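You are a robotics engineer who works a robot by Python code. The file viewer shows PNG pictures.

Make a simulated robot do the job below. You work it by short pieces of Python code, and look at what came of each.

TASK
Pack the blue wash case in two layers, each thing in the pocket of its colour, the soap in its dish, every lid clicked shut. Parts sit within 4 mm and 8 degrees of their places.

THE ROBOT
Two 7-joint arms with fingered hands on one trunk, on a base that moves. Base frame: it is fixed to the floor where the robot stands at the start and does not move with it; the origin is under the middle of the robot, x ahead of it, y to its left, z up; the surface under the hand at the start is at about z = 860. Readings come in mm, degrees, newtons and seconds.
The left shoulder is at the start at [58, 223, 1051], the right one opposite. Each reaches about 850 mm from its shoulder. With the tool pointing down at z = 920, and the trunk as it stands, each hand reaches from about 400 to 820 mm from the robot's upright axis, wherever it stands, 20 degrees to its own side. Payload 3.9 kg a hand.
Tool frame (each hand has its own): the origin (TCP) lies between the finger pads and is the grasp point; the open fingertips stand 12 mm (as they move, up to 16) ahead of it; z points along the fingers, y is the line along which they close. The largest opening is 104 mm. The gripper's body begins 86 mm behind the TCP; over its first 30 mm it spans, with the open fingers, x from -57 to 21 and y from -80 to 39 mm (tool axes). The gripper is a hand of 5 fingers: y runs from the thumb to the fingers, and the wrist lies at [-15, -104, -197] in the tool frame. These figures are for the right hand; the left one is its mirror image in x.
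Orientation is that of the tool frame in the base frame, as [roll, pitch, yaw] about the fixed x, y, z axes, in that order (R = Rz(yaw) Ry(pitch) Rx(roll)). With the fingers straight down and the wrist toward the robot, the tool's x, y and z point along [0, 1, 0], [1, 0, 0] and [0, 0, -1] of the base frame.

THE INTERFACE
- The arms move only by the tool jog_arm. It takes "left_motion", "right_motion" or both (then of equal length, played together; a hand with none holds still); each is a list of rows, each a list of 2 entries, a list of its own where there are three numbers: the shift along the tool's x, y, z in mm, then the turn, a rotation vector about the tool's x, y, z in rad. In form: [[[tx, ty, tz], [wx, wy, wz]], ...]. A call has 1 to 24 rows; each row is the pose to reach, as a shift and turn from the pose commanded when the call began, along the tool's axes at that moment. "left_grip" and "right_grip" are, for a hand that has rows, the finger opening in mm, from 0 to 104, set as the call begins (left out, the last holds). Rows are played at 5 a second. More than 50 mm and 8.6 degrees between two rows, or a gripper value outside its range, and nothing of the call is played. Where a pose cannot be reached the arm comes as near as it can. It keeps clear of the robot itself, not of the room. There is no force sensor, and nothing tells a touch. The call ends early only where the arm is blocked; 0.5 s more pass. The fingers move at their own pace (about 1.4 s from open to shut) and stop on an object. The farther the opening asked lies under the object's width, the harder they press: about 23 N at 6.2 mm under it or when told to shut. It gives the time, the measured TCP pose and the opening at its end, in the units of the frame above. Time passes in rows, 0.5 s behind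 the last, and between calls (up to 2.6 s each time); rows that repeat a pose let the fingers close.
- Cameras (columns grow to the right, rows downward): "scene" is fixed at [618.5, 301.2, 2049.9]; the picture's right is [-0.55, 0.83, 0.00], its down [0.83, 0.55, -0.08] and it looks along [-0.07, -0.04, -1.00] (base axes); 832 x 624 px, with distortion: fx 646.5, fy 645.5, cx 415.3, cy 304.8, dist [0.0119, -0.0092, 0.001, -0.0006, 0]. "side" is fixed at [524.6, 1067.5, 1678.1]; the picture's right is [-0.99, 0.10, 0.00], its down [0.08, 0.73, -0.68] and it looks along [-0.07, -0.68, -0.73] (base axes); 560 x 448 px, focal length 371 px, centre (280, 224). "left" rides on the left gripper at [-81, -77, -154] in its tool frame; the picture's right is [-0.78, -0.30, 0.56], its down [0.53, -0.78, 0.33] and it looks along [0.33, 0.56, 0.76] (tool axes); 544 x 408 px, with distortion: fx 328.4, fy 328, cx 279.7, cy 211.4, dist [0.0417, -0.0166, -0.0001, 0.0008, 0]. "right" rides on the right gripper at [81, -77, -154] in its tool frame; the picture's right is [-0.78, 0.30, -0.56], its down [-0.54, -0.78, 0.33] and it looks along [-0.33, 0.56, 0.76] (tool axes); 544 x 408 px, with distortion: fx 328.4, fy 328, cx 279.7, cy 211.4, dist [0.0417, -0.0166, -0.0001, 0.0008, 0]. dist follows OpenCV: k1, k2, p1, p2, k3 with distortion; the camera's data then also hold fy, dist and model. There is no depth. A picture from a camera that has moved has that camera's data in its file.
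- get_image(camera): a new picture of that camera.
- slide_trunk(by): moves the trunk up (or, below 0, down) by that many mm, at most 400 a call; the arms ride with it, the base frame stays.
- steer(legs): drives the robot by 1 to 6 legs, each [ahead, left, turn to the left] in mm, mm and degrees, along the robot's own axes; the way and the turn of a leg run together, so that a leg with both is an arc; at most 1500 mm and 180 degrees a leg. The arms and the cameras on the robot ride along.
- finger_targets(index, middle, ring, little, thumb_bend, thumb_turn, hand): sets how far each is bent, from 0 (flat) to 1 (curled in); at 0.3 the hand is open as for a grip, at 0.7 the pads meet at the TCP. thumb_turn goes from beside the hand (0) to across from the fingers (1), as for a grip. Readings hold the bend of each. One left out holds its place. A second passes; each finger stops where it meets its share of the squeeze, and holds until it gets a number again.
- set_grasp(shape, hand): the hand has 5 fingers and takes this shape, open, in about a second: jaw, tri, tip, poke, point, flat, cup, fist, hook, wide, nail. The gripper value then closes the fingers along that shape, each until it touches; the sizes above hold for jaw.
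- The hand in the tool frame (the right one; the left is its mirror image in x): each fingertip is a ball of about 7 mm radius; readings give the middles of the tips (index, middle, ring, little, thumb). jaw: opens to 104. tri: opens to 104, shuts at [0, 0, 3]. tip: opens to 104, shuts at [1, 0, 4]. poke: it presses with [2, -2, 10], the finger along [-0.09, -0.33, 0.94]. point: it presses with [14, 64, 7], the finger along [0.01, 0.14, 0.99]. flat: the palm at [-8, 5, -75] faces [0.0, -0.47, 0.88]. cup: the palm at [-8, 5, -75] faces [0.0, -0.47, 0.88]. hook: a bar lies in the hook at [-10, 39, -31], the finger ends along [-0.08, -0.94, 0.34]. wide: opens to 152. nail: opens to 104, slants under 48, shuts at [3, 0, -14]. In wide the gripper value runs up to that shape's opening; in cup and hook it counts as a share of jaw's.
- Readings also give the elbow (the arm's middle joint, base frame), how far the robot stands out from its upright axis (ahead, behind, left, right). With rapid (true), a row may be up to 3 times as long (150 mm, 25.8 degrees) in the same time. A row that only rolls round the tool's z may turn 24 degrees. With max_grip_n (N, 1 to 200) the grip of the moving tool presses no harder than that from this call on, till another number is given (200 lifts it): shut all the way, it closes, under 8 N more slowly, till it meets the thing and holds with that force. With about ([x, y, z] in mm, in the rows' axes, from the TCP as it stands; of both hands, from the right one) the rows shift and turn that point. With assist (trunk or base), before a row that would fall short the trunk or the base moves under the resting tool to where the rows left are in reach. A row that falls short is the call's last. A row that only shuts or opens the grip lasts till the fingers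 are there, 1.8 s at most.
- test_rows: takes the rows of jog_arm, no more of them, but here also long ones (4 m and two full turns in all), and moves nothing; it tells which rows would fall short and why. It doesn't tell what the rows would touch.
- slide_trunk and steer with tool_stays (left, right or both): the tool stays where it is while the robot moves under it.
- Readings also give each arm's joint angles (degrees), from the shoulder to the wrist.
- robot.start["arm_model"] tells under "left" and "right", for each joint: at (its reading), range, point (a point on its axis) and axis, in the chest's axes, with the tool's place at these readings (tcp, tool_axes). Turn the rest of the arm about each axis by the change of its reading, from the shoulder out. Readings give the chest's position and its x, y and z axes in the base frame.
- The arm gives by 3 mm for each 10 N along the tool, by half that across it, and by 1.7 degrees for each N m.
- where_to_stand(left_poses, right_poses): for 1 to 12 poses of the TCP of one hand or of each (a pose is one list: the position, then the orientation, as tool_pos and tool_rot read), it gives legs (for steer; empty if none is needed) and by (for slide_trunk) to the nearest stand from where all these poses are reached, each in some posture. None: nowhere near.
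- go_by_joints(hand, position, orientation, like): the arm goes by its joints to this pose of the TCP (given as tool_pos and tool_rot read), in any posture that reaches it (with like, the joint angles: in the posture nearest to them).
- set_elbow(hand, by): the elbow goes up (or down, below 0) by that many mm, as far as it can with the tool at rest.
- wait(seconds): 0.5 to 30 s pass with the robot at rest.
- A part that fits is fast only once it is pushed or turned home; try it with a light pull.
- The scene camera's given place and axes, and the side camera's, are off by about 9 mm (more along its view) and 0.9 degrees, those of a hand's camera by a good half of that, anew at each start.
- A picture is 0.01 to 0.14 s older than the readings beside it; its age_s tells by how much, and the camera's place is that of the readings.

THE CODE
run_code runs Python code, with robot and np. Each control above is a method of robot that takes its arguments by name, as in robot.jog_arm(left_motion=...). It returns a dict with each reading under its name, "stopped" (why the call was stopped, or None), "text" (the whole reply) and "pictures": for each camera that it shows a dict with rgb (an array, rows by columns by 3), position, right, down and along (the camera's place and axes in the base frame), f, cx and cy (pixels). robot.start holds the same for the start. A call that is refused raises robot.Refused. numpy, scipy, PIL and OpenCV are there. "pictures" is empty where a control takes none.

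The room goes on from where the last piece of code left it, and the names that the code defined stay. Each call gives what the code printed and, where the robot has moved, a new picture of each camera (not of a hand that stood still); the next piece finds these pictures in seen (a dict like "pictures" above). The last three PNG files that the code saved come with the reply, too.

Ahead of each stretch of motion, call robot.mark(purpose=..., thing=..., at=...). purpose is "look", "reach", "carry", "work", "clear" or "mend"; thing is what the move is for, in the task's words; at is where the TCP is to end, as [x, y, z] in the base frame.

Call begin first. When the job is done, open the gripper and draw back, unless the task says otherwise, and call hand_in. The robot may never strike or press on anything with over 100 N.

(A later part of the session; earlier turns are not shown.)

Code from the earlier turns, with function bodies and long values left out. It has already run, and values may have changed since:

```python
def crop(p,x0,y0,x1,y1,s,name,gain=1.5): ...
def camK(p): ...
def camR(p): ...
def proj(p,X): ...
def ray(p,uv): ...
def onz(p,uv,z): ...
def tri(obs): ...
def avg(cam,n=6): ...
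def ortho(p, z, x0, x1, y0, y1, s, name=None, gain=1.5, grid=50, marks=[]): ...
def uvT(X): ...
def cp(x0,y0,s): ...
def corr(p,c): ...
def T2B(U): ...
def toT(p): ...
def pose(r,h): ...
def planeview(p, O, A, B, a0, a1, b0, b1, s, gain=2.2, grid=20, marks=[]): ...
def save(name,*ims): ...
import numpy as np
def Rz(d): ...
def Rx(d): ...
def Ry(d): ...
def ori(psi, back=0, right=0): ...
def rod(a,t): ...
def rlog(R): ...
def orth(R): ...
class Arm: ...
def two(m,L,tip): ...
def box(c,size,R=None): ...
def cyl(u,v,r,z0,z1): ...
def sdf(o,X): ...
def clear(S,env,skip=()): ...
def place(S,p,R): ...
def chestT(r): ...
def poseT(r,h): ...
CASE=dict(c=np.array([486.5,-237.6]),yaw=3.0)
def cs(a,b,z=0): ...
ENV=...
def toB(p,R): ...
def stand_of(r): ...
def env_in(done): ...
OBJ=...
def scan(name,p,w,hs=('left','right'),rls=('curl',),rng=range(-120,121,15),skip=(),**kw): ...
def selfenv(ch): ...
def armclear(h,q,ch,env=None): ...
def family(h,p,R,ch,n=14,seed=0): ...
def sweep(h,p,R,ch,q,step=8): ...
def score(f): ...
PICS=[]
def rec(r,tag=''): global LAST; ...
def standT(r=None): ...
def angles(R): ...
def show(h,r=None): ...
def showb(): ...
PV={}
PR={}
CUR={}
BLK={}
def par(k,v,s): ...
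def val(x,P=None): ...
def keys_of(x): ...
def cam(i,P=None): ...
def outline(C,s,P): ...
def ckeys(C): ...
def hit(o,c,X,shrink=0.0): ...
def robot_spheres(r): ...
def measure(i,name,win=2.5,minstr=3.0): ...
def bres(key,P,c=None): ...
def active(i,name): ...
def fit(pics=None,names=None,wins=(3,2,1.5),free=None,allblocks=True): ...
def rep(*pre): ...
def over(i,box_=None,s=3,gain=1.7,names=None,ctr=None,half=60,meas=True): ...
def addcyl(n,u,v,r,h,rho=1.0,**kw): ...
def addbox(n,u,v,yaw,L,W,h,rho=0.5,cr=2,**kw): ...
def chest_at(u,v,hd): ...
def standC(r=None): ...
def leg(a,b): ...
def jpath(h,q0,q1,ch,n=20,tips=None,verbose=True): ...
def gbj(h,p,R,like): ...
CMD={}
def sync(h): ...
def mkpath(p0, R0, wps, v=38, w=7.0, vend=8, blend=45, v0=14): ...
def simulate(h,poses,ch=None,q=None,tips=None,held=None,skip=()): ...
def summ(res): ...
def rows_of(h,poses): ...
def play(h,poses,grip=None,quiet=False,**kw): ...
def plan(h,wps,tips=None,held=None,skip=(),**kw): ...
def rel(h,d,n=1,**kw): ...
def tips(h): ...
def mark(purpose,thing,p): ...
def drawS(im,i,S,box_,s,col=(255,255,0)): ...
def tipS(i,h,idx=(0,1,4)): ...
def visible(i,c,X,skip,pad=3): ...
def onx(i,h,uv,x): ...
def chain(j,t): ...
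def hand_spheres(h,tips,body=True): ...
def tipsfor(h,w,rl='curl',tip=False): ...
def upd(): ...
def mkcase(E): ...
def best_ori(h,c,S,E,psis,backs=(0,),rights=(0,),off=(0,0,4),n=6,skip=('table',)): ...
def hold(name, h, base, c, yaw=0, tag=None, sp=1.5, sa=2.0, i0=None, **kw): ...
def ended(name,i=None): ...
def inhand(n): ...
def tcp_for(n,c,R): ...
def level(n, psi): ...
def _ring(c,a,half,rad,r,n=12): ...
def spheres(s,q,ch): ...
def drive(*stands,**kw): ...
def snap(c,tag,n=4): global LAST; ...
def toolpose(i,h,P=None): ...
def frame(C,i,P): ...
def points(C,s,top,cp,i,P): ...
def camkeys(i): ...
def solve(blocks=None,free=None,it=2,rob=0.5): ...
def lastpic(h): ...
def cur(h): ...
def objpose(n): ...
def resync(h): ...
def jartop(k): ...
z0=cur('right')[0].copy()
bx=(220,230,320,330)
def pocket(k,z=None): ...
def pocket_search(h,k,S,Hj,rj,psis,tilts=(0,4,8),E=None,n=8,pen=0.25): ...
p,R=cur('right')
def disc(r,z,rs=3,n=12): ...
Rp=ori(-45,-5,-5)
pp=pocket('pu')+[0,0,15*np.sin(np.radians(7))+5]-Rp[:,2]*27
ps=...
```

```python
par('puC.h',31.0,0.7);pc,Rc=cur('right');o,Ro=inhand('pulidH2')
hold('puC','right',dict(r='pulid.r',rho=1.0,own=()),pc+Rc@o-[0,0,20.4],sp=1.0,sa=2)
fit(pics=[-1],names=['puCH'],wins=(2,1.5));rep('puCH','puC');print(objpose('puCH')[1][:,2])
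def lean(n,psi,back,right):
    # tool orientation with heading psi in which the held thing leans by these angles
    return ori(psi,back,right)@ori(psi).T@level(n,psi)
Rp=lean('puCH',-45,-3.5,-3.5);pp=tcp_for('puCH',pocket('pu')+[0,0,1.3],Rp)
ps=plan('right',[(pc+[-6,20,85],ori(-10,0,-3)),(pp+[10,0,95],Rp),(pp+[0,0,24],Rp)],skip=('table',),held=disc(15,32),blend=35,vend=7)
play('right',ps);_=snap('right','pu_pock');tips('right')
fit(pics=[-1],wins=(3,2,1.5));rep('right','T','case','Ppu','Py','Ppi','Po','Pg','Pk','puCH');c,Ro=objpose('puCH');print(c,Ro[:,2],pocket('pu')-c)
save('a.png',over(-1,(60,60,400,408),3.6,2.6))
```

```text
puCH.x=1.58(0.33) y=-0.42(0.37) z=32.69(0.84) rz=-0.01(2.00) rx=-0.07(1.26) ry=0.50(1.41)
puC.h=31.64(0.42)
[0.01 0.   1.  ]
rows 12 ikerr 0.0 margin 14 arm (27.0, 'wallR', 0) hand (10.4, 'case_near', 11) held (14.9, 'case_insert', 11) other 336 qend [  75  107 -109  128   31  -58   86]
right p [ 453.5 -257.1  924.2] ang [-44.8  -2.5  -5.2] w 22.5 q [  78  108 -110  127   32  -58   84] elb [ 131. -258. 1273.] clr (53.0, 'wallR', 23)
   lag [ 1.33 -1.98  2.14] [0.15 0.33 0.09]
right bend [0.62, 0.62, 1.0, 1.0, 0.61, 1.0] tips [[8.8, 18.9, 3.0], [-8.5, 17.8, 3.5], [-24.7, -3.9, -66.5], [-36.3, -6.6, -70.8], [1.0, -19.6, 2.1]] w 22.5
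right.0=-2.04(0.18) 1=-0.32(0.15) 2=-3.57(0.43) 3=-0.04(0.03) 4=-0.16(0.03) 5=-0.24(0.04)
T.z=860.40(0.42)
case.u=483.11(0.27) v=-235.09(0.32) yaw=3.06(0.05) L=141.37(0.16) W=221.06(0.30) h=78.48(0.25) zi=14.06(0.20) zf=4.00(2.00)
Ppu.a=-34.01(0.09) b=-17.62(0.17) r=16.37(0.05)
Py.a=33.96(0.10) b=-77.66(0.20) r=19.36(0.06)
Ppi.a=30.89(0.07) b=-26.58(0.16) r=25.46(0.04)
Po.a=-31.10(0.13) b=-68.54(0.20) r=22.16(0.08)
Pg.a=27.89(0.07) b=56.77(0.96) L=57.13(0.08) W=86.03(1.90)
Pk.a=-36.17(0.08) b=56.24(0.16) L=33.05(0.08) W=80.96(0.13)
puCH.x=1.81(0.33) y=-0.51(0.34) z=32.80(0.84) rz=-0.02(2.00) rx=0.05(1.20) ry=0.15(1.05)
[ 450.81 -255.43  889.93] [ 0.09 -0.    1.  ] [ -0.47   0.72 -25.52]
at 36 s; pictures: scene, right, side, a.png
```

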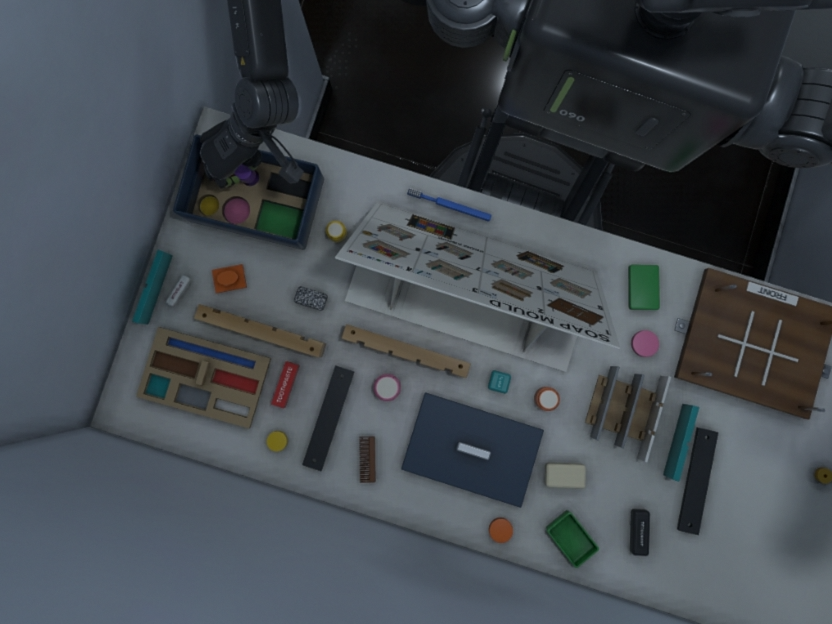

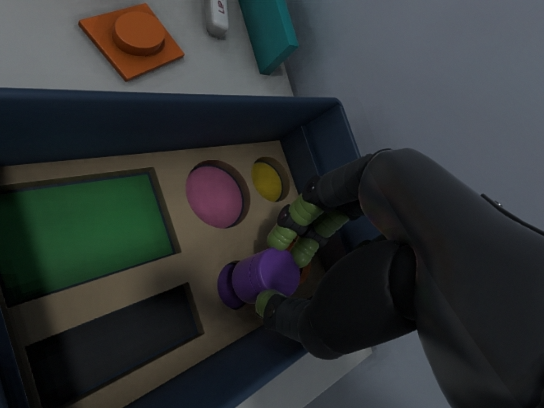

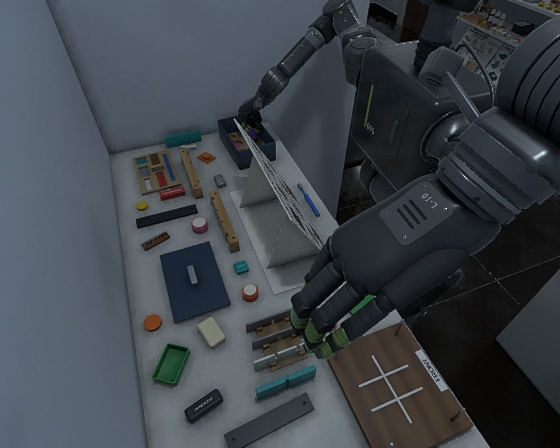

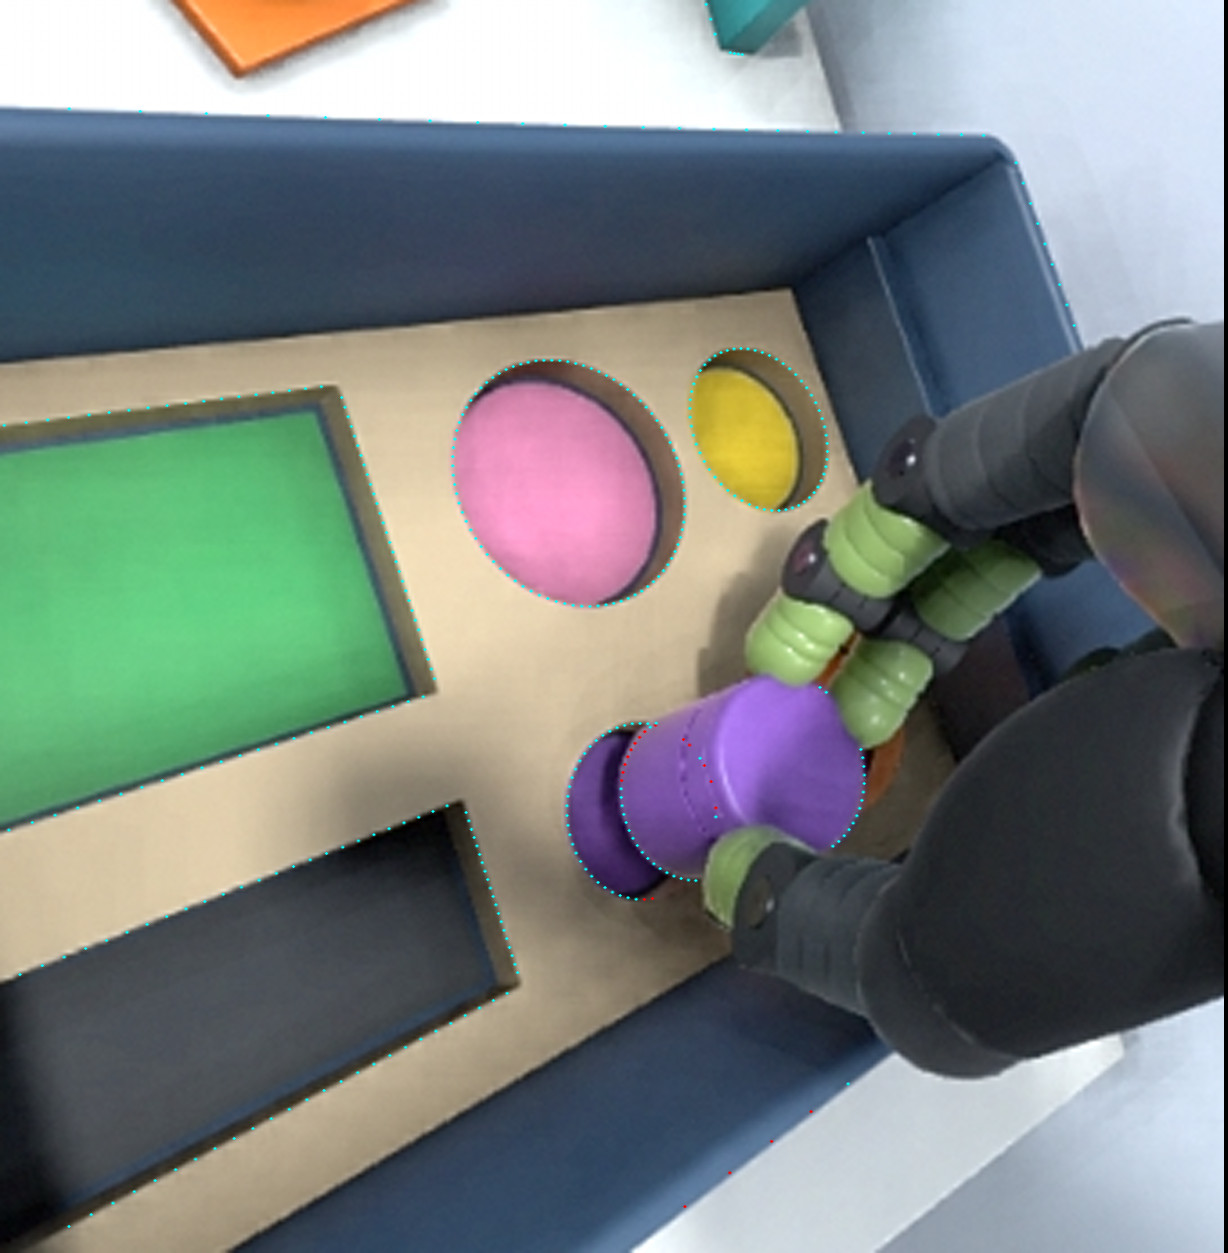

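```python
def tocase(X): 
    X=np.atleast_2d(X);return np.c_[(X[:,:2]-[PV['case.u'],PV['case.v']])@Rz(PV['case.yaw'])[:2,:2],X[:,2]-PV['T.z']]
def onplane(i,uv,O,N):
    c=cam(i);v=ray(c,uv);return c['position']+v*(((np.array(O)-c['position'])@N)/(v@N))[:,None]
upd();f=cp(60,60,3.6);ip=len(PICS)-1;zi=PV['T.z']+PV['case.zi'];na=Rz(PV['case.yaw'])[:,0];nb=Rz(PV['case.yaw'])[:,1]
x=tocase(onz(cam(ip),[f(793,290),f(5,360),f(858,480),f(240,1248),f(725,958)],zi));print('insert edge',x)
af=x[0,0];print('ledge',tocase(onplane(ip,[f(868,238),f(886,240),f(1003,168)],cs(af,0,0),na)))
print('floor',tocase(onplane(ip,[f(324,401),f(412,697)],cs(0,PV['Pg.b']-PV['Pg.W']/2,0),nb)))
print('left',tocase(onz(cam(ip),[[4,303],[20,348],[36,402]],zi)))
crop(cam(ip),0,140,120,408,4,'a.png',4)
```

```text
insert edge [[  65.72 -102.08   14.06]
 [  66.33   61.01   14.06]
 [  16.93 -101.69   14.06]
 [ -66.75   65.86   14.06]
 [ -66.42  -24.18   14.06]]
ledge [[  65.72 -101.47   42.15]
 [  65.72 -109.26   40.38]
 [  65.72 -112.43   73.61]]
floor [[56.08 13.75  6.47]
 [ 0.21 13.75  2.52]]
left [[  1.76  99.11  14.06]
 [-19.66  98.23  14.06]
 [-44.5   98.14  14.06]]
at 36 s; pictures: a.png
```

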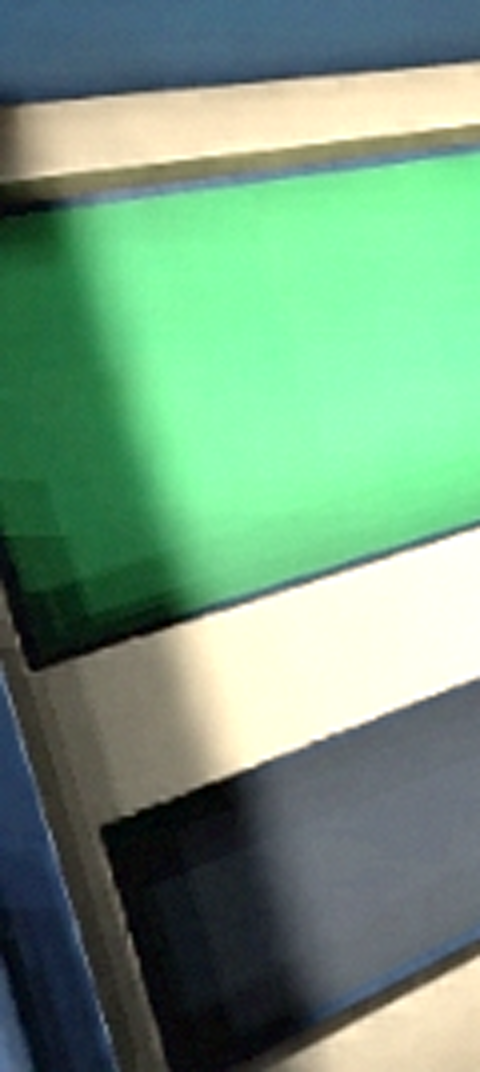

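```python
ENV_case_fix=True
def mkcase(E):
    R=Rz(CASE['yaw']);z=PV['T.z'];H=78.5
    E['case_far']=box(cs(68.5,0,z+H/2),[4.4,221.4,H],R);E['case_near']=box(cs(-68.5,0,z+H/2),[4.4,221.4,H],R)
    E['case_right']=box(cs(0,-108.6,z+H/2),[141.4,4.2,H],R);E['case_left']=box(cs(0,108.6,z+H/2),[141.4,4.2,H],R)
    E['case_ledgeR']=box(cs(0,-104.3,z+21.5),[133,5,43],R);E['case_ledgeL']=box(cs(0,104.3,z+21.5),[133,5,43],R)
    E['case_insert']=box(cs(0,0,z+7),[133,213,14],R)
upd()
c,Ro=objpose('puCH');tgt=pocket('pu')+[-0.45,0,1.0];d=tgt-c;print(d)
p,R=CMD['right'];pc,Rc=cur('right')
print(clear(place(hand_spheres('right',tipsfor('right',37)),pc+d,Rc),ENV,('table',)))
play('right',[(p+d*[g,g,f],R) for f,g in((.25,.8),(.5,1),(.72,1),(.9,1),(1,1))]);_=snap('right','pu_down')
for k in('Ppu','Ppu_r'):ended(k,len(PICS)-1)
fit(pics=[-1],wins=(2,1.5));c,Ro=objpose('puCH');print(pocket('pu')-c,cur('right')[0]-pc-d)
save('a.png',over(-1,(190,210,340,360),5,2.8))
```

```text
[ -1.17   0.93 -24.52]
(3.1, 'case_near', 43)
right p [ 450.7 -255.3  899.8] ang [-44.7  -2.5  -5.2] w 22.1 q [  78  106 -115  125   28  -56   88] elb [ 143. -264. 1264.] clr (49.8, 'wallR', 23)
   lag [-0.32 -1.17  2.26] [0.15 0.33 0.19]
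[ 1.58  0.12 -1.54] [-1.07 -0.01  0.7 ]
at 38 s; pictures: scene, right, side, a.png
```

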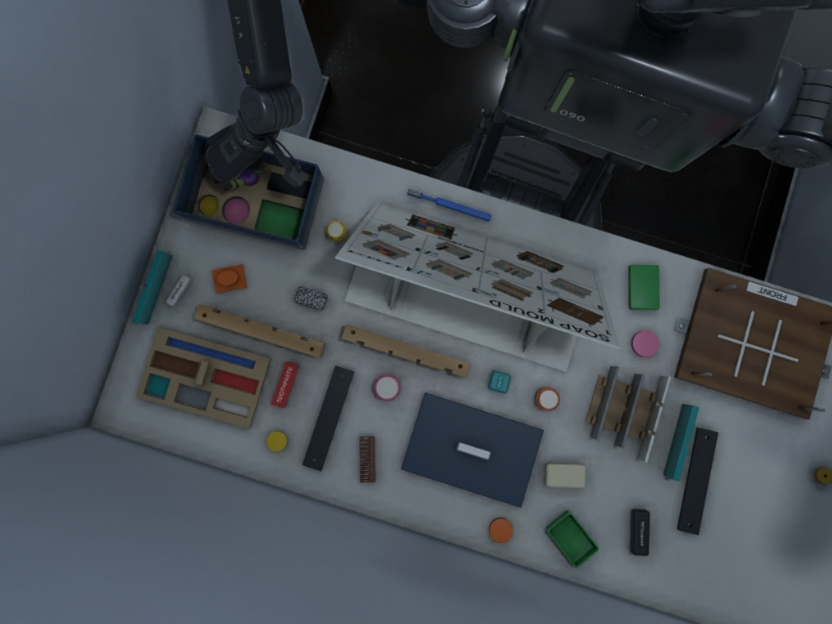

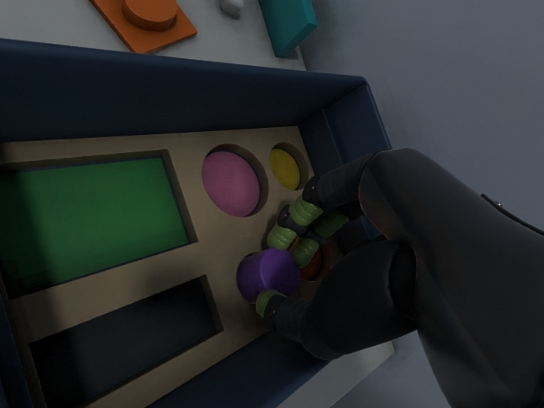

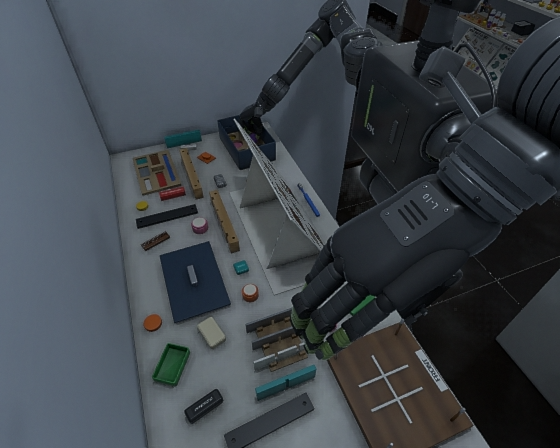

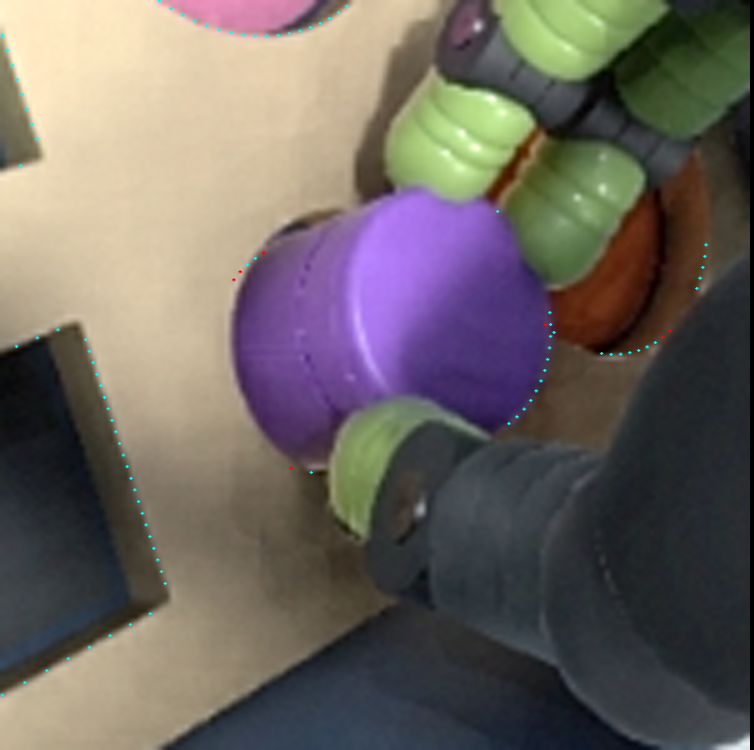

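```python
rep('ylid','yjar');c=pocket('pu');OBJ['puC']=cyl(c[0],c[1],15,c[2],c[2]+31.5)
def wristS(h,S): 
    return np.vstack([S,[[-15 if h=='right' else 15,-104,-197,52]]])
for tip in(False,True):
  for rl in('curl','flat'):
    for h in('right','left'):
        S=wristS(h,hand_spheres(h,tipsfor(h,30,rl,tip)))
        print('tip' if tip else 'tri',rl,h,[(lambda o:(o[0][0],o[0][1][5:],o[0][2],o[1],float(o[3]),float(o[4])))(pocket_search(h,'y',S,34,17.5,range(-100,41,10),(t,),n=1)[0]) for t in(10,14,18,22)])
```

```text
ylid.u=887.44(0.34) v=-61.73(0.27) r=17.57(0.07) h=10.73(0.18)
yjar.u=497.98(0.25) v=-75.44(0.27) r=17.24(0.12) h=26.28(0.40) rd=13.27(0.08)
tri curl right [(-5.9, 'far', 5, -40, 8.7, -5.0), (-3.7, 'far', 5, -50, 12.1, -7.0), (0.3, 'right', 14, -100, 18.0, 0.0), (3.5, 'right', 6, -100, 19.1, 11.0)]
tri curl left [(-4.9, 'far', 14, -40, 10.0, 0.0), (-1.8, 'far', 14, -40, 14.0, 0.0), (1.3, 'far', 14, -40, 18.0, 0.0), (3.8, 'right', 6, -40, 22.0, 0.0)]
tri flat right [(-3.7, 'far', 5, -20, 10.0, 0.0), (0.1, 'far', 5, -20, 14.0, 0.0), (3.6, 'far', 14, -10, 18.0, 0.0), (7.1, 'far', 6, -10, 22.0, 0.0)]
tri flat left [(-4.9, 'far', 14, -40, 10.0, 0.0), (-1.8, 'far', 14, -40, 14.0, 0.0), (1.3, 'far', 14, -40, 18.0, 0.0), (3.8, 'right', 6, -40, 22.0, 0.0)]
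tip curl right [(-1.8, 'right', 22, -60, 8.7, -5.0), (1.7, 'far', 6, 10, 12.1, -7.0), (5.5, 'right', 22, -60, 18.0, 0.0), (8.5, 'ledgeR', 8, -60, 22.0, 0.0)]
tip curl left [(0.4, 'far', 22, -20, 10.0, 0.0), (5.1, 'far', 6, -20, 14.0, 0.0), (8.2, 'far', 6, -20, 18.0, 0.0), (9.2, 'insert', 45, -30, 22.0, 0.0)]
tip flat right [(-1.9, 'far', 5, -20, 10.0, 0.0), (1.8, 'far', 6, 0, 14.0, 0.0), (5.1, 'far', 6, 0, 18.0, 0.0), (8.9, 'far', 6, 40, -0.0, -22.0)]
tip flat left [(2.1, 'far', 5, -20, 10.0, 0.0), (5.1, 'far', 5, -40, 12.1, -7.0), (8.2, 'far', 6, -20, 18.0, 0.0), (9.2, 'insert', 45, -30, 22.0, 0.0)]
at 38 s; pictures: none, as the robot has not moved
```

```python
def tipsasym(h,r,yc,rl='curl',gap=0):
    T=tipsfor('right',0,rl);yf=yc+np.sqrt((r+6.0)**2-8.5**2)+gap;T[0,1]=T[1,1]=yf;T[4,1]=yc-r-6.5-gap
    if h=='left':T[:,0]*=-1
    return T
def shifted(S,yc): S=S.copy();S[:,1]-=yc;return S
for yc in(13,):
  for rl in('curl','flat'):
    for h in('right','left'):
        S=shifted(wristS(h,hand_spheres(h,tipsasym(h,17.5,yc,rl))),yc)
        print(yc,rl,h,[(lambda o:(o[0][0],o[0][1][5:],o[0][2],o[1],float(o[3]),float(o[4])))(pocket_search(h,'y',S,33,17.5,range(-100,41,10),(t,),n=1)[0]) for t in(5,8,11,14)])
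        print('   pink',[(lambda o:(o[0][0],o[0][1][5:],o[0][2],o[1],float(o[3]),float(o[4])))(pocket_search(h,'pi',shifted(wristS(h,hand_spheres(h,tipsasym(h,24,19,rl))),19),33,24,range(-100,61,10),(t,),n=1,E={**ENV,**OBJ,'yC':cyl(*pocket('y')[:2],17.6,864,896)})[0]) for t in(0,4,8,12)])
E={**ENV,**OBJ};E.pop('yjar');E.pop('ylid')
for yc in(0,13):
  for rl in('curl','flat'):
    S=shifted(wristS('right',hand_spheres('right',tipsasym('right',17.5,yc,rl))),yc)
    print(yc,rl,'jar',[(ps,clear(place(S,np.array([498,-75.4,892]),ori(ps)),E,('table',))[:2]) for ps in range(-30,76,15)])
    print(yc,rl,'lid',[(ps,clear(place(S,np.array([887.4,-61.7,871.5]),ori(ps)),E,('table',))[:2]) for ps in range(-30,76,15)])
```

```text
13 curl right [(-4.5, 'far', 4, -30, 4.3, -2.5), (-2.7, 'far', 5, -30, 6.9, -4.0), (-1.3, 'far', 5, -40, 9.5, -5.5), (0.2, 'far', 6, -20, 12.1, -7.0)]
   pink [(-0.2, '', 17, -50, 0.0, 0.0), (2.1, 'far', 6, -40, 3.5, 2.0), (3.7, 'far', 6, -40, 8.0, 0.0), (6.8, '', 17, -80, 12.0, 0.0)]
13 curl left [(-5.0, 'right', 5, -50, 5.0, 0.0), (-3.1, 'far', 14, -40, 8.0, 0.0), (-0.8, 'far', 14, -40, 11.0, 0.0), (0.9, 'ledgeR', 8, -40, 14.0, 0.0)]
   pink [(-5.4, 'far', 31, -50, 0.0, 0.0), (-0.1, 'far', 31, -50, 3.5, 2.0), (1.3, '', 61, 60, -6.9, -4.0), (7.1, 'far', 6, 60, -6.0, -10.4)]
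13 flat right [(-3.0, 'far', 13, -20, 5.0, 0.0), (-0.7, 'far', 6, -20, 8.0, 0.0), (1.5, 'far', 6, -20, 11.0, 0.0), (3.7, 'ledgeR', 17, -20, 14.0, 0.0)]
   pink [(-3.1, '', 8, -100, 0.0, 0.0), (-1.2, 'far', 6, -20, 4.0, 0.0), (2.6, '', 8, -90, 8.0, 0.0), (6.8, '', 17, -80, 12.0, 0.0)]
13 flat left [(-5.0, 'right', 5, -50, 5.0, 0.0), (-3.0, 'right', 6, -50, 8.0, 0.0), (-0.8, 'far', 14, -40, 11.0, 0.0), (0.9, 'ledgeR', 8, -40, 14.0, 0.0)]
   pink [(-2.5, '', 8, -60, 0.0, 0.0), (0.2, '', 8, -50, 3.5, 2.0), (1.9, 'far', 15, -50, 8.0, 0.0), (7.1, 'far', 6, 60, -6.0, -10.4)]
0 curl jar [(-30, (-6.2, 'case_left')), (-15, (-6.1, 'case_left')), (0, (-3.0, 'case_left')), (15, (2.5, 'case_left')), (30, (5.5, 'case_left')), (45, (10.6, 'case_left')), (60, (6.4, 'case_left')), (75, (1.5, 'case_left'))]
0 curl lid [(-30, (30.0, 'paste')), (-15, (22.8, 'paste')), (0, (18.3, 'paste')), (15, (18.4, 'paste')), (30, (21.5, 'paste')), (45, (19.7, 'wallB')), (60, (17.5, 'wallB')), (75, (17.0, 'blk1'))]
0 flat jar [(-30, (-6.9, 'case_far')), (-15, (-1.7, 'case_far')), (0, (6.3, 'case_far')), (15, (14.2, 'case_left')), (30, (21.4, 'board')), (45, (13.5, 'case_left')), (60, (6.4, 'case_left')), (75, (1.5, 'case_left'))]
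0 flat lid [(-30, (0.4, 'wallB')), (-15, (-16.9, 'wallB')), (0, (-28.1, 'wallB')), (15, (-32.4, 'wallB')), (30, (-29.6, 'wallB')), (45, (-21.9, 'wallB')), (60, (-12.4, 'wallB')), (75, (2.9, 'wallB'))]
13 curl jar [(-30, (0.9, 'case_left')), (-15, (-2.1, 'case_left')), (0, (-2.3, 'case_left')), (15, (-0.2, 'case_left')), (30, (-0.4, 'case_left')), (45, (2.3, 'case_left')), (60, (1.9, 'case_left')), (75, (-3.6, 'case_left'))]
13 curl lid [(-30, (29.6, 'paste')), (-15, (22.0, 'paste')), (0, (17.3, 'paste')), (15, (17.3, 'paste')), (30, (20.6, 'paste')), (45, (23.9, 'blk1')), (60, (21.5, 'blk1')), (75, (19.4, 'tray'))]
13 flat jar [(-30, (-9.6, 'case_far')), (-15, (-7.1, 'case_far')), (0, (0.2, 'case_left')), (15, (8.9, 'case_far')), (30, (19.0, 'case_left')), (45, (9.9, 'case_left')), (60, (1.9, 'case_left')), (75, (-3.6, 'case_left'))]
13 flat lid [(-30, (11.7, 'wallB')), (-15, (-4.3, 'wallB')), (0, (-15.1, 'wallB')), (15, (-19.9, 'wallB')), (30, (-18.3, 'wallB')), (45, (-12.7, 'wallB')), (60, (-5.9, 'wallB')), (75, (6.2, 'wallB'))]
at 38 s; pictures: none, as the robot has not moved
```

```python
off=cur('right')[0]-CMD['right'][0];print(off);resync('right')
p,R=CMD['right'];yl=np.array([PV['ylid.u'],PV['ylid.v'],PV['T.z']+6.9])
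for psi in(-10,0,10,20):
    Rg=ori(psi,0,0);pg=yl-Rg@np.array([0,0.3,4.1])
    ps=plan('right',[(p+[2,0,75],R),(np.array([640,-190,1010]),ori(-15)),(pg+[-15,-5,90],Rg),(pg,Rg)],tips=tipsfor('right',40),skip=('table','puC','ylid'),blend=50,vend=7)
```

```text
[-0.22 -0.96  1.34]
rows 20 ikerr 0.0 margin 14 arm (36.3, 'board', 19) hand (1.6, 'case_near', 0) held (999, '', 0) other 336 qend [ 73  30 -95  46  65 -38  39]
rows 20 ikerr 0.0 margin 14 arm (39.1, 'wallR', 6) hand (1.6, 'case_near', 0) held (999, '', 0) other 336 qend [ 73  31 -93  44  76 -35  19]
rows 20 ikerr 0.0 margin 14 arm (39.1, 'wallR', 6) hand (1.6, 'case_near', 0) held (999, '', 0) other 336 qend [ 71  30 -90  39  90 -35  -5]
rows 20 ikerr 0.0 margin 14 arm (39.1, 'wallR', 6) hand (1.6, 'case_near', 0) held (999, '', 0) other 336 qend [ 70  27 -85  31 103 -39 -30]
at 38 s; pictures: none, as the robot has not moved
```

```python
mark('clear','purple jar',p+[2,0,75])
play('right',[CMD['right']],grip=36,quiet=True);ended('puCH')
Rg=ori(0,0,0);pg=yl-Rg@np.array([0,0.3,4.1])
ps=mkpath(p,R,[(p+[2,0,75],R),(np.array([640,-190,1010]),ori(-15)),(pg+[-15,-5,90],Rg),(pg+[0,0,16],Rg)],blend=50,vend=7,v0=8)
k=3;play('right',ps[:k],quiet=True);_=snap('right','pu_left',2)
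mark('reach','yellow lid',pg)
play('right',ps[k:],grip=47);_=snap('right','ylid_lo');tips('right')
CUR['tipright']['t']=(0,16)
fit(pics=[-1],wins=(3,2,1.5));rep('right','T','ylid');print(cur('right')[0]-CMD['right'][0])
save('a.png',over(-2,(150,150,350,408),3,2.8),drawS(over(-1,(150,150,350,408),3,2.0),-1,tipS(-1,'right'),(150,150),3))
```

```text
right p [888.  -60.9 888.6] ang [0.2 0.2 0.3] w 45.4 q [ 73  33 -92  48  75 -36  20] elb [ 495. -121. 1179.] clr (52.0, 'board', 26)
   lag [0.87 0.8  0.99] [ 0.3 -0.2  0.2]
right bend [0.52, 0.52, 0.95, 0.96, 0.52, 1.0] tips [[8.9, 30.7, 3.9], [-9.5, 32.0, 4.2], [-25.2, -6.8, -55.0], [-35.6, -10.0, -62.5], [-0.3, -31.8, 3.4]] w 45.4
right.0=-2.05(0.18) 1=-0.33(0.14) 2=-3.85(0.40) 3=-0.04(0.03) 4=-0.16(0.03) 5=-0.22(0.03)
T.z=860.66(0.40)
ylid.u=887.33(0.33) v=-61.65(0.25) r=17.66(0.06) h=10.60(0.17)
[0.42 0.8  1.24]
at 45 s; pictures: scene, right, side, a.png
```

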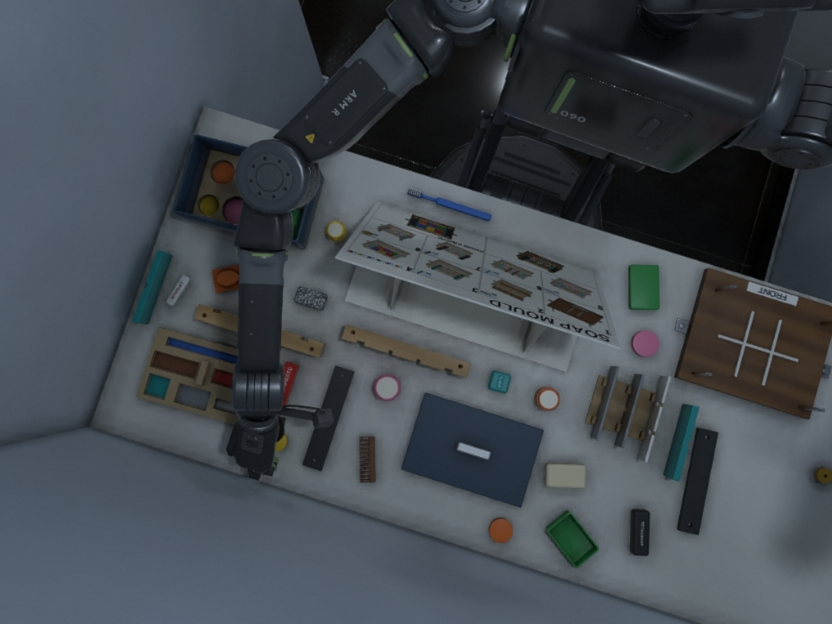

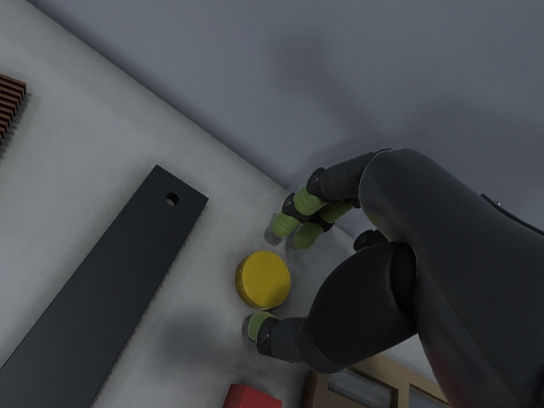

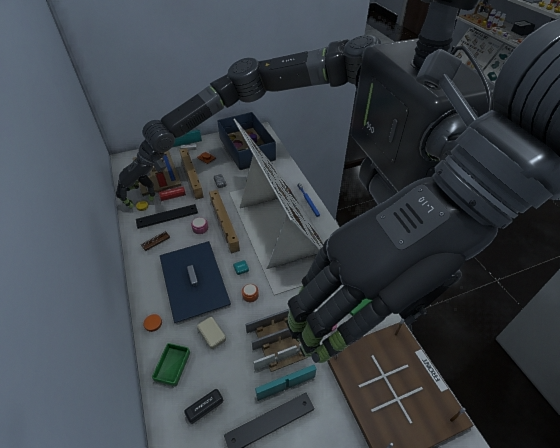

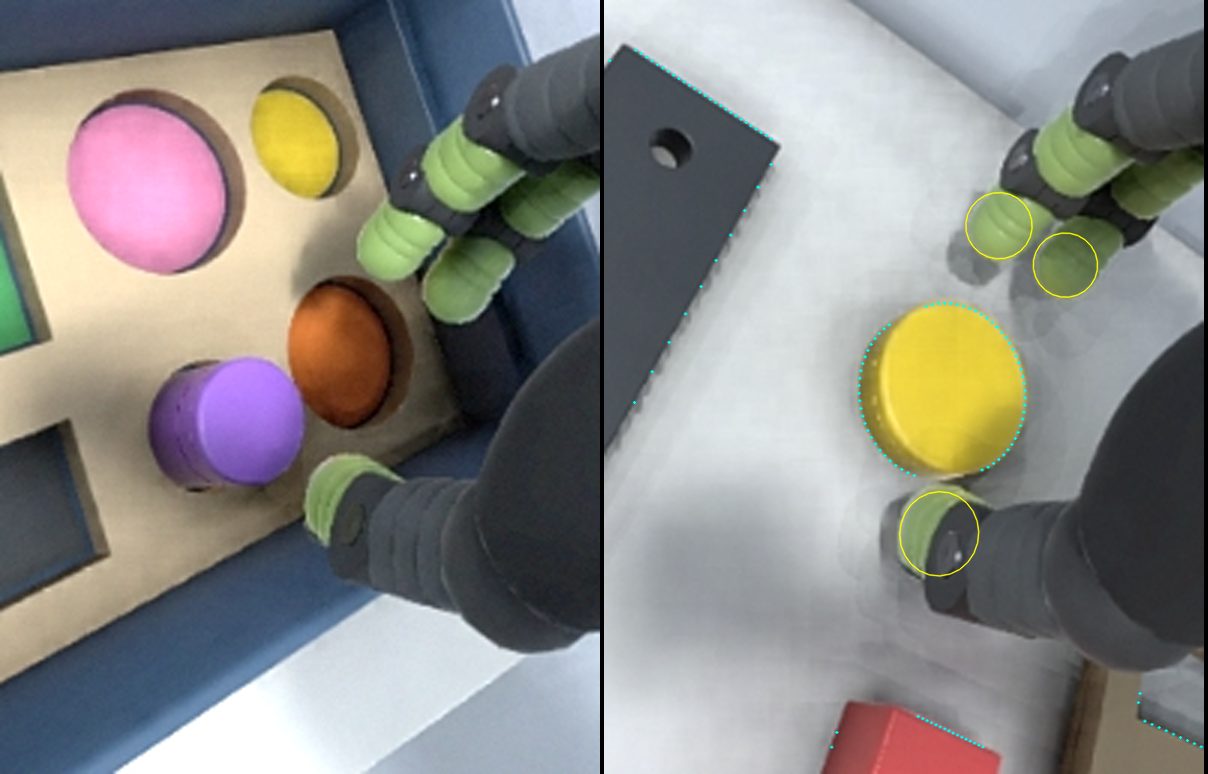

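```python
def descend(h,target,fr=((.45,.9),(.8,1),(1,1)),**kw):
    d=np.array(target)-cur(h)[0];p,R=CMD[h];print('d',d.round(2));return play(h,[(p+d*[g,g,f],R) for f,g in fr],**kw)
def shut(h,grip=0,**kw): play(h,[CMD[h]],grip=grip,quiet=True,**kw);tips(h)
yl=np.array([PV['ylid.u'],PV['ylid.v'],PV['T.z']+6.9]);pg=yl-Rg@np.array([0.5,0.2,4.1])
descend('right',pg);shut('right');ended('ylid');OBJ.pop('ylid');_=snap('right','ylid_grip')
fit(pics=[-1],wins=(2,1.5));pc,Rc=cur('right');print(pc-pg)
hold('ylid','right',CUR['ylid'],[pc[0],pc[1],PV['T.z']]);fit(pics=[-1],names=['ylidH'],wins=(3,2,1.5));rep('ylidH');print(objpose('ylidH'))
save('a.png',over(-1,(210,200,350,340),5,2.0))
CMD['right']=(pc,Rc)
for psi in(35,42,50):
    Rj=level('ylidH',psi);pj=tcp_for('ylidH',jartop('yjar'),Rj)
    ps=plan('right',[(pc+[-8,0,50],Rc),(np.array([700,-140,990]),ori(15)),(np.array([540,-125,1000]),Rj),(pj+[0,-3,60],Rj),(pj-[0,0,8],Rj)],skip=('table','yjar'),blend=40,vend=6)
```

```text
d [ -0.43  -1.22 -17.19]
right p [886.8 -62.9 872.9] ang [0.2 0.2 0.3] w 45.4 q [ 71  32 -92  45  75 -34  18] elb [ 496. -114. 1171.] clr (46.4, 'board', 25)
   lag [0.11 0.07 2.48] [ 0.3 -0.2  0.2]
right bend [0.6, 0.6, 0.95, 0.96, 0.56, 1.0] tips [[8.8, 20.2, 4.2], [-9.3, 19.0, 3.9], [-25.2, -6.8, -55.0], [-35.6, -10.0, -62.5], [0.1, -26.0, 3.6]] w 29.4
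[-0.54 -0.46  0.47]
ylidH.x=-0.15(0.48) y=-0.55(0.51) z=12.68(0.80) rz=-0.08(1.99) rx=1.94(1.26) ry=5.21(1.56)
(array([886.07, -62.71, 859.44]), array([[ 1.  ,  0.  ,  0.09],
       [ 0.  ,  1.  , -0.03],
       [-0.09,  0.03,  1.  ]]))
rows 18 ikerr 0.0 margin 14 arm (40.1, 'wallR', 9) hand (4.9, 'case_left', 17) held (999, '', 0) other 336 qend [  71   97 -114  126   59  -12    2]
rows 18 ikerr 0.0 margin 17 arm (40.1, 'wallR', 9) hand (6.5, 'case_left', 17) held (999, '', 0) other 336 qend [  67   96 -109  123   91  -13  -34]
rows 19 ikerr 0.0 margin 20 arm (40.0, 'wallR', 10) hand (8.4, 'case_left', 18) held (999, '', 0) other 336 qend [  68   95 -109  120  112  -19  -59]
at 47 s; pictures: scene, right, side, a.png
```

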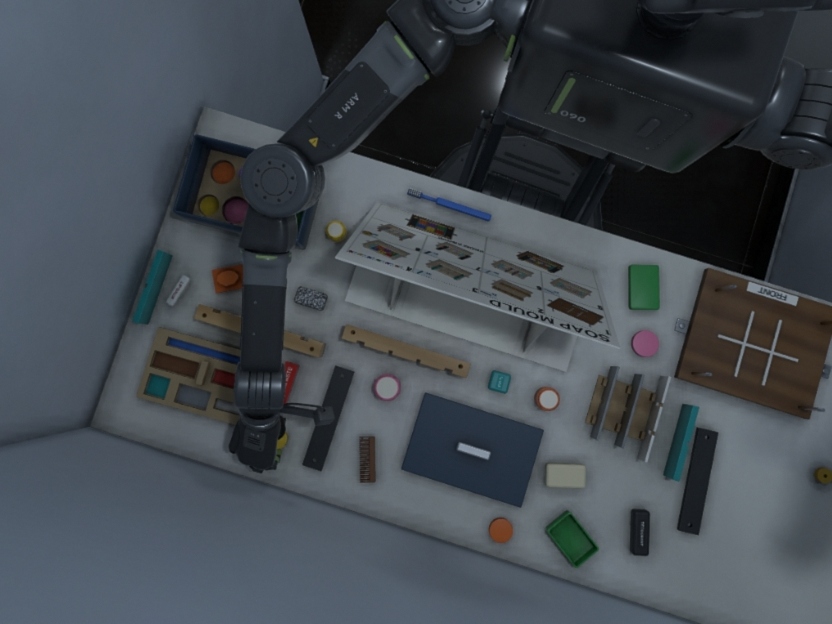

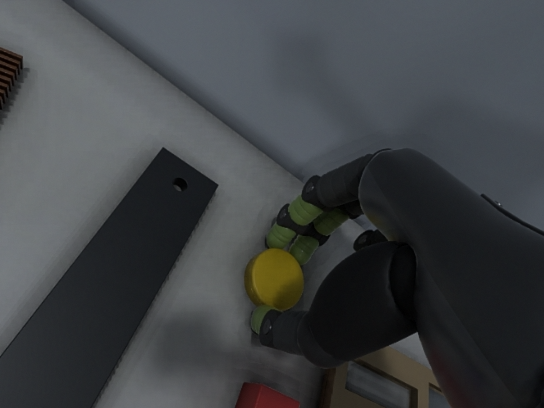

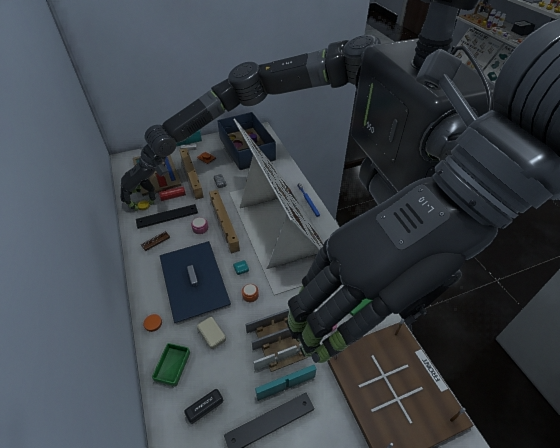

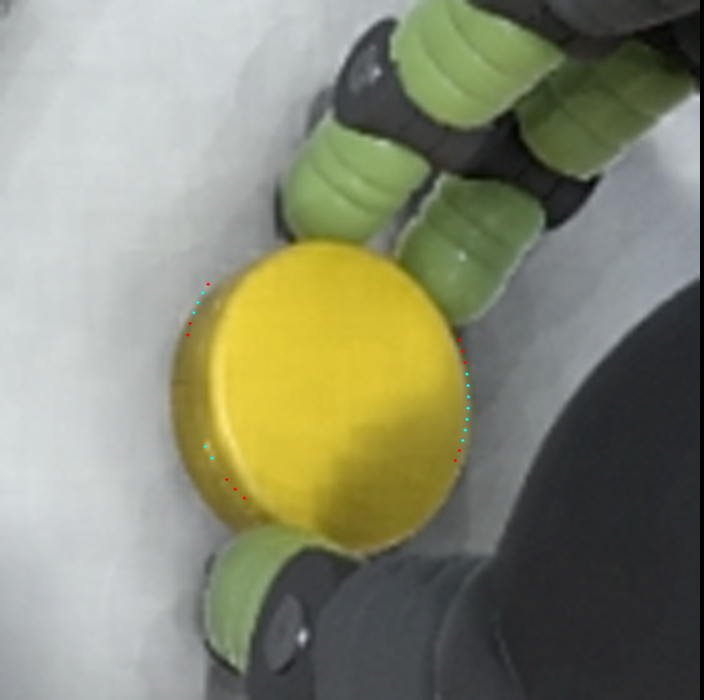

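```python
def refit(n,init=None,wins=(5,3,2,1.5),pics=(-1,)):
    for k in ckeys(CUR[n]):
        if k.startswith(n+'.'):PV[k]=PR[k][0]
    for k,x in(init or{}).items():PV[f'{n}.{k}']=x;PR[f'{n}.{k}']=(x,PR[f'{n}.{k}'][1])
    fit(pics=list(pics),names=[n],wins=wins,free=lambda k:k.startswith(n+'.'),allblocks=False);rep(n)
CUR['ylidH']['pol']=(0.5,0.5,-1)
refit('ylidH',dict(y=-3.5));print(objpose('ylidH'));save('a.png',over(-1,(210,200,350,340),5,2.0))
def simseq(h,wps,q=None,p0=None,ch=None,tips=None,skip=('table',),every=2,**kw):
    ps=mkpath(*(p0 or CMD[h]),wps,**kw);res=simulate(h,ps,ch=ch,q=q,tips=tips,skip=skip)
    for i,r_ in enumerate(res):
        if i%every==0 or i==len(res)-1:print('  ',ps[i][0].round(),r_['q'].round().astype(int),'e%.0f'%r_['e'],r_['arm'],r_['hand'])
    return res[-1]['q'],ps[-1]
for psi in(45,):
    Rj=ori(psi);pj=np.array([498,-75.4,892.])
    q,e=simseq('right',[(pc+[-8,0,50],Rc),(np.array([700,-140,990]),ori(15)),(np.array([540,-125,1000]),Rj),(pj+[0,-3,60],Rj),(pj,Rj)],skip=('table','yjar'),blend=40,vend=6)
    Rp=ori(-10,17,0);pp=pocket('y')+[0,0,10]-Rp[:,2]*28
    print();q,e=simseq('right',[(pj+[0,-3,100],Rj),(pp+[-10,10,95],Rp),(pp,Rp)],q=q,p0=e,tips=tipsfor('right',30,'flat'),skip=('table','yjar'),blend=35,vend=6)
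```

```text
ylidH.x=0.32(0.37) y=-3.97(0.34) z=11.22(0.62) rz=0.00(2.00) rx=-0.66(1.11) ry=-0.61(0.99)
(array([882.65, -62.25, 860.9 ]), array([[ 1.  ,  0.  , -0.01],
       [ 0.  ,  1.  ,  0.01],
       [ 0.01, -0.01,  1.  ]]))
   [884. -63. 886.] [ 73  33 -92  48  74 -36  20] e0 (51.4, 'board', 26) (20.5, 'paste', 44)
   [854. -73. 931.] [ 77  43 -93  64  71 -40  25] e0 (78.8, 'board', 27) (41.0, 'paste', 45)
   [ 790. -101.  956.] [ 79  57 -93  81  73 -41  21] e0 (95.9, 'wallR', 24) (53.8, 'bar1', 45)
   [ 725. -129.  980.] [ 80  70 -93  94  78 -42  12] e0 (62.2, 'wallR', 22) (39.8, 'board', 61)
   [ 655. -136.  993.] [ 80  82 -92 104  89 -42  -5] e0 (44.2, 'wallR', 23) (53.1, 'board', 61)
   [ 582. -129.  997.] [ 79  92 -92 113 102 -43 -28] e0 (40.1, 'wallR', 23) (48.4, 'case_far', 45)
   [ 523. -106.  980.] [ 77  99 -95 121 104 -41 -37] e0 (43.6, 'wallR', 23) (30.1, 'case_left', 45)
   [498. -77. 927.] [  71   97 -102  125   93  -29  -31] e0 (42.0, 'wallR', 23) (14.9, 'case_left', 43)
   [498. -76. 898.] [  68   94 -106  122   90  -24  -31] e0 (40.4, 'wallR', 23) (9.6, 'case_left', 33)
   [498. -75. 892.] [  68   94 -106  122   90  -23  -31] e0 (40.2, 'wallR', 23) (9.2, 'case_left', 33)

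   [498. -76. 905.] [  69   95 -105  123   91  -25  -31] e0 (40.7, 'wallR', 23) (14.7, 'case_left', 41)
   [498. -78. 967.] [ 74 101 -98 128  96 -36 -31] e0 (45.3, 'wallR', 23) (10.4, 'board', 4)
   [ 499. -113.  993.] [ 76 108 -96 128 100 -35 -30] e0 (55.1, 'wallR', 23) (42.0, 'case_left', 45)
   [ 500. -165.  994.] [ 77 113 -99 125 100 -28 -28] e0 (66.6, 'wallR', 23) (50.5, 'case_left', 8)
   [ 501. -216.  995.] [  76  117 -101  121   98  -20  -21] e0 (75.1, 'wallR', 23) (54.5, 'case_far', 17)
   [ 502. -268.  996.] [  74  118 -102  117   86  -12   -3] e0 (65.1, 'wallR', 45) (57.1, 'case_far', 8)
   [ 506. -302.  969.] [  86  117 -114  112   63  -10   20] e0 (45.3, 'wallR', 42) (18.4, 'wallR', 35)
   [ 512. -308.  917.] [ 100  115 -131  106   53   -7   24] e0 (38.4, 'wallR', 42) (4.2, 'case_far', 6)
   [ 513. -309.  902.] [ 105  114 -137  103   51   -6   25] e0 (36.6, 'wallR', 42) (2.2, 'case_far', 14)
at 47 s; pictures: a.png
```

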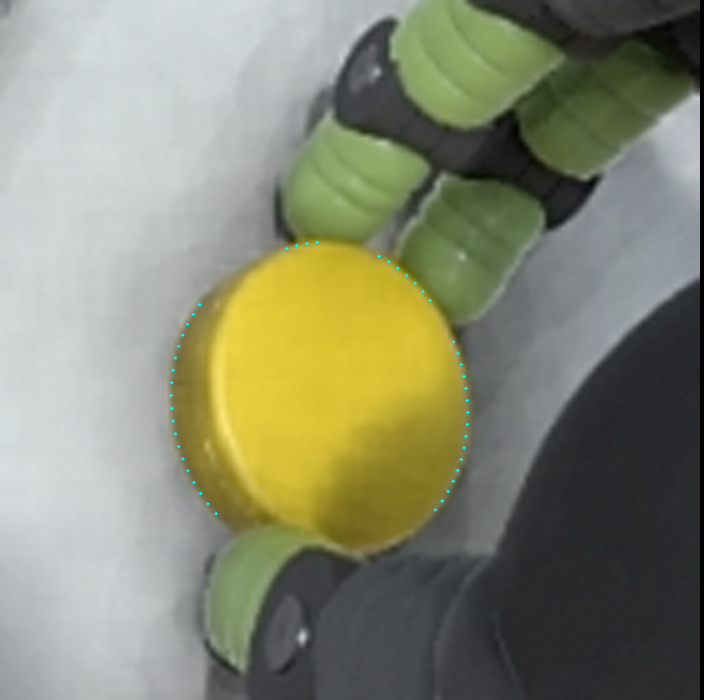

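```python
Rj=level('ylidH',45);pj=tcp_for('ylidH',jartop('yjar'),Rj);mark('carry','yellow lid',pj)
ps=plan('right',[(pc+[-8,0,50],Rc),(np.array([700,-140,990]),ori(15)),(np.array([535,-120,1000]),Rj),(pj+[0,-4,62],Rj),(pj+[0,0,16],Rj)],skip=('table',),held=disc(17.7,11.5),blend=40,vend=6)
play('right',ps);_=snap('right','y_hover');tips('right')
ended('ylidH',len(PICS)-1);o,Ro=inhand('ylidH');pp,RR=cur('right');hold('ylid','right',CUR['ylidH'],pp+RR@o,tag='ylidH2');refit('ylidH2')
fit(pics=[-1],wins=(3,2,1.5));rep('right','T','ylidH2','yjar');c,Ro=objpose('ylidH2');print(c,Ro[:,2],jartop('yjar')-c)
save('a.png',over(-1,(190,210,350,370),6,2.6))
```

```text
rows 18 ikerr 0.0 margin 18 arm (40.0, 'wallR', 10) hand (12.5, 'board', 16) held (15.9, 'yjar', 17) other 336 qend [  70   95 -104  124   92  -28  -30]
right p [500.8 -71.2 914.9] ang [44.7 -0.7  0.8] w 23.6 q [  70   95 -103  124   91  -28  -29] elb [ 201. -274. 1258.] clr (39.9, 'wallR', 23)
   lag [-0.26  1.73  0.62] [-0.18  0.1  -0.29]
right bend [0.61, 0.62, 1.0, 1.0, 0.57, 1.0] tips [[9.0, 19.2, 3.7], [-8.6, 18.4, 4.3], [-25.5, -4.8, -64.4], [-36.8, -6.9, -70.7], [0.8, -23.7, 3.4]] w 23.6
ylidH2.x=1.50(0.35) y=-3.29(0.35) z=11.14(0.60) rz=0.01(2.00) rx=-2.25(1.32) ry=-0.16(1.02)
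right.0=-1.99(0.17) 1=-0.30(0.14) 2=-3.57(0.35) 3=-0.04(0.03) 4=-0.15(0.03) 5=-0.22(0.03)
T.z=860.49(0.36)
ylidH2.x=1.41(0.37) y=-3.11(0.39) z=11.35(0.64) rz=0.01(2.00) rx=-2.17(1.29) ry=-0.08(1.06)
yjar.u=497.87(0.23) v=-75.66(0.22) r=17.52(0.09) h=27.65(0.27) rd=12.89(0.07)
[497.48 -71.86 902.79] [-0.    0.04  1.  ] [  0.39  -3.8  -14.66]
at 52 s; pictures: scene, right, side, a.png
```

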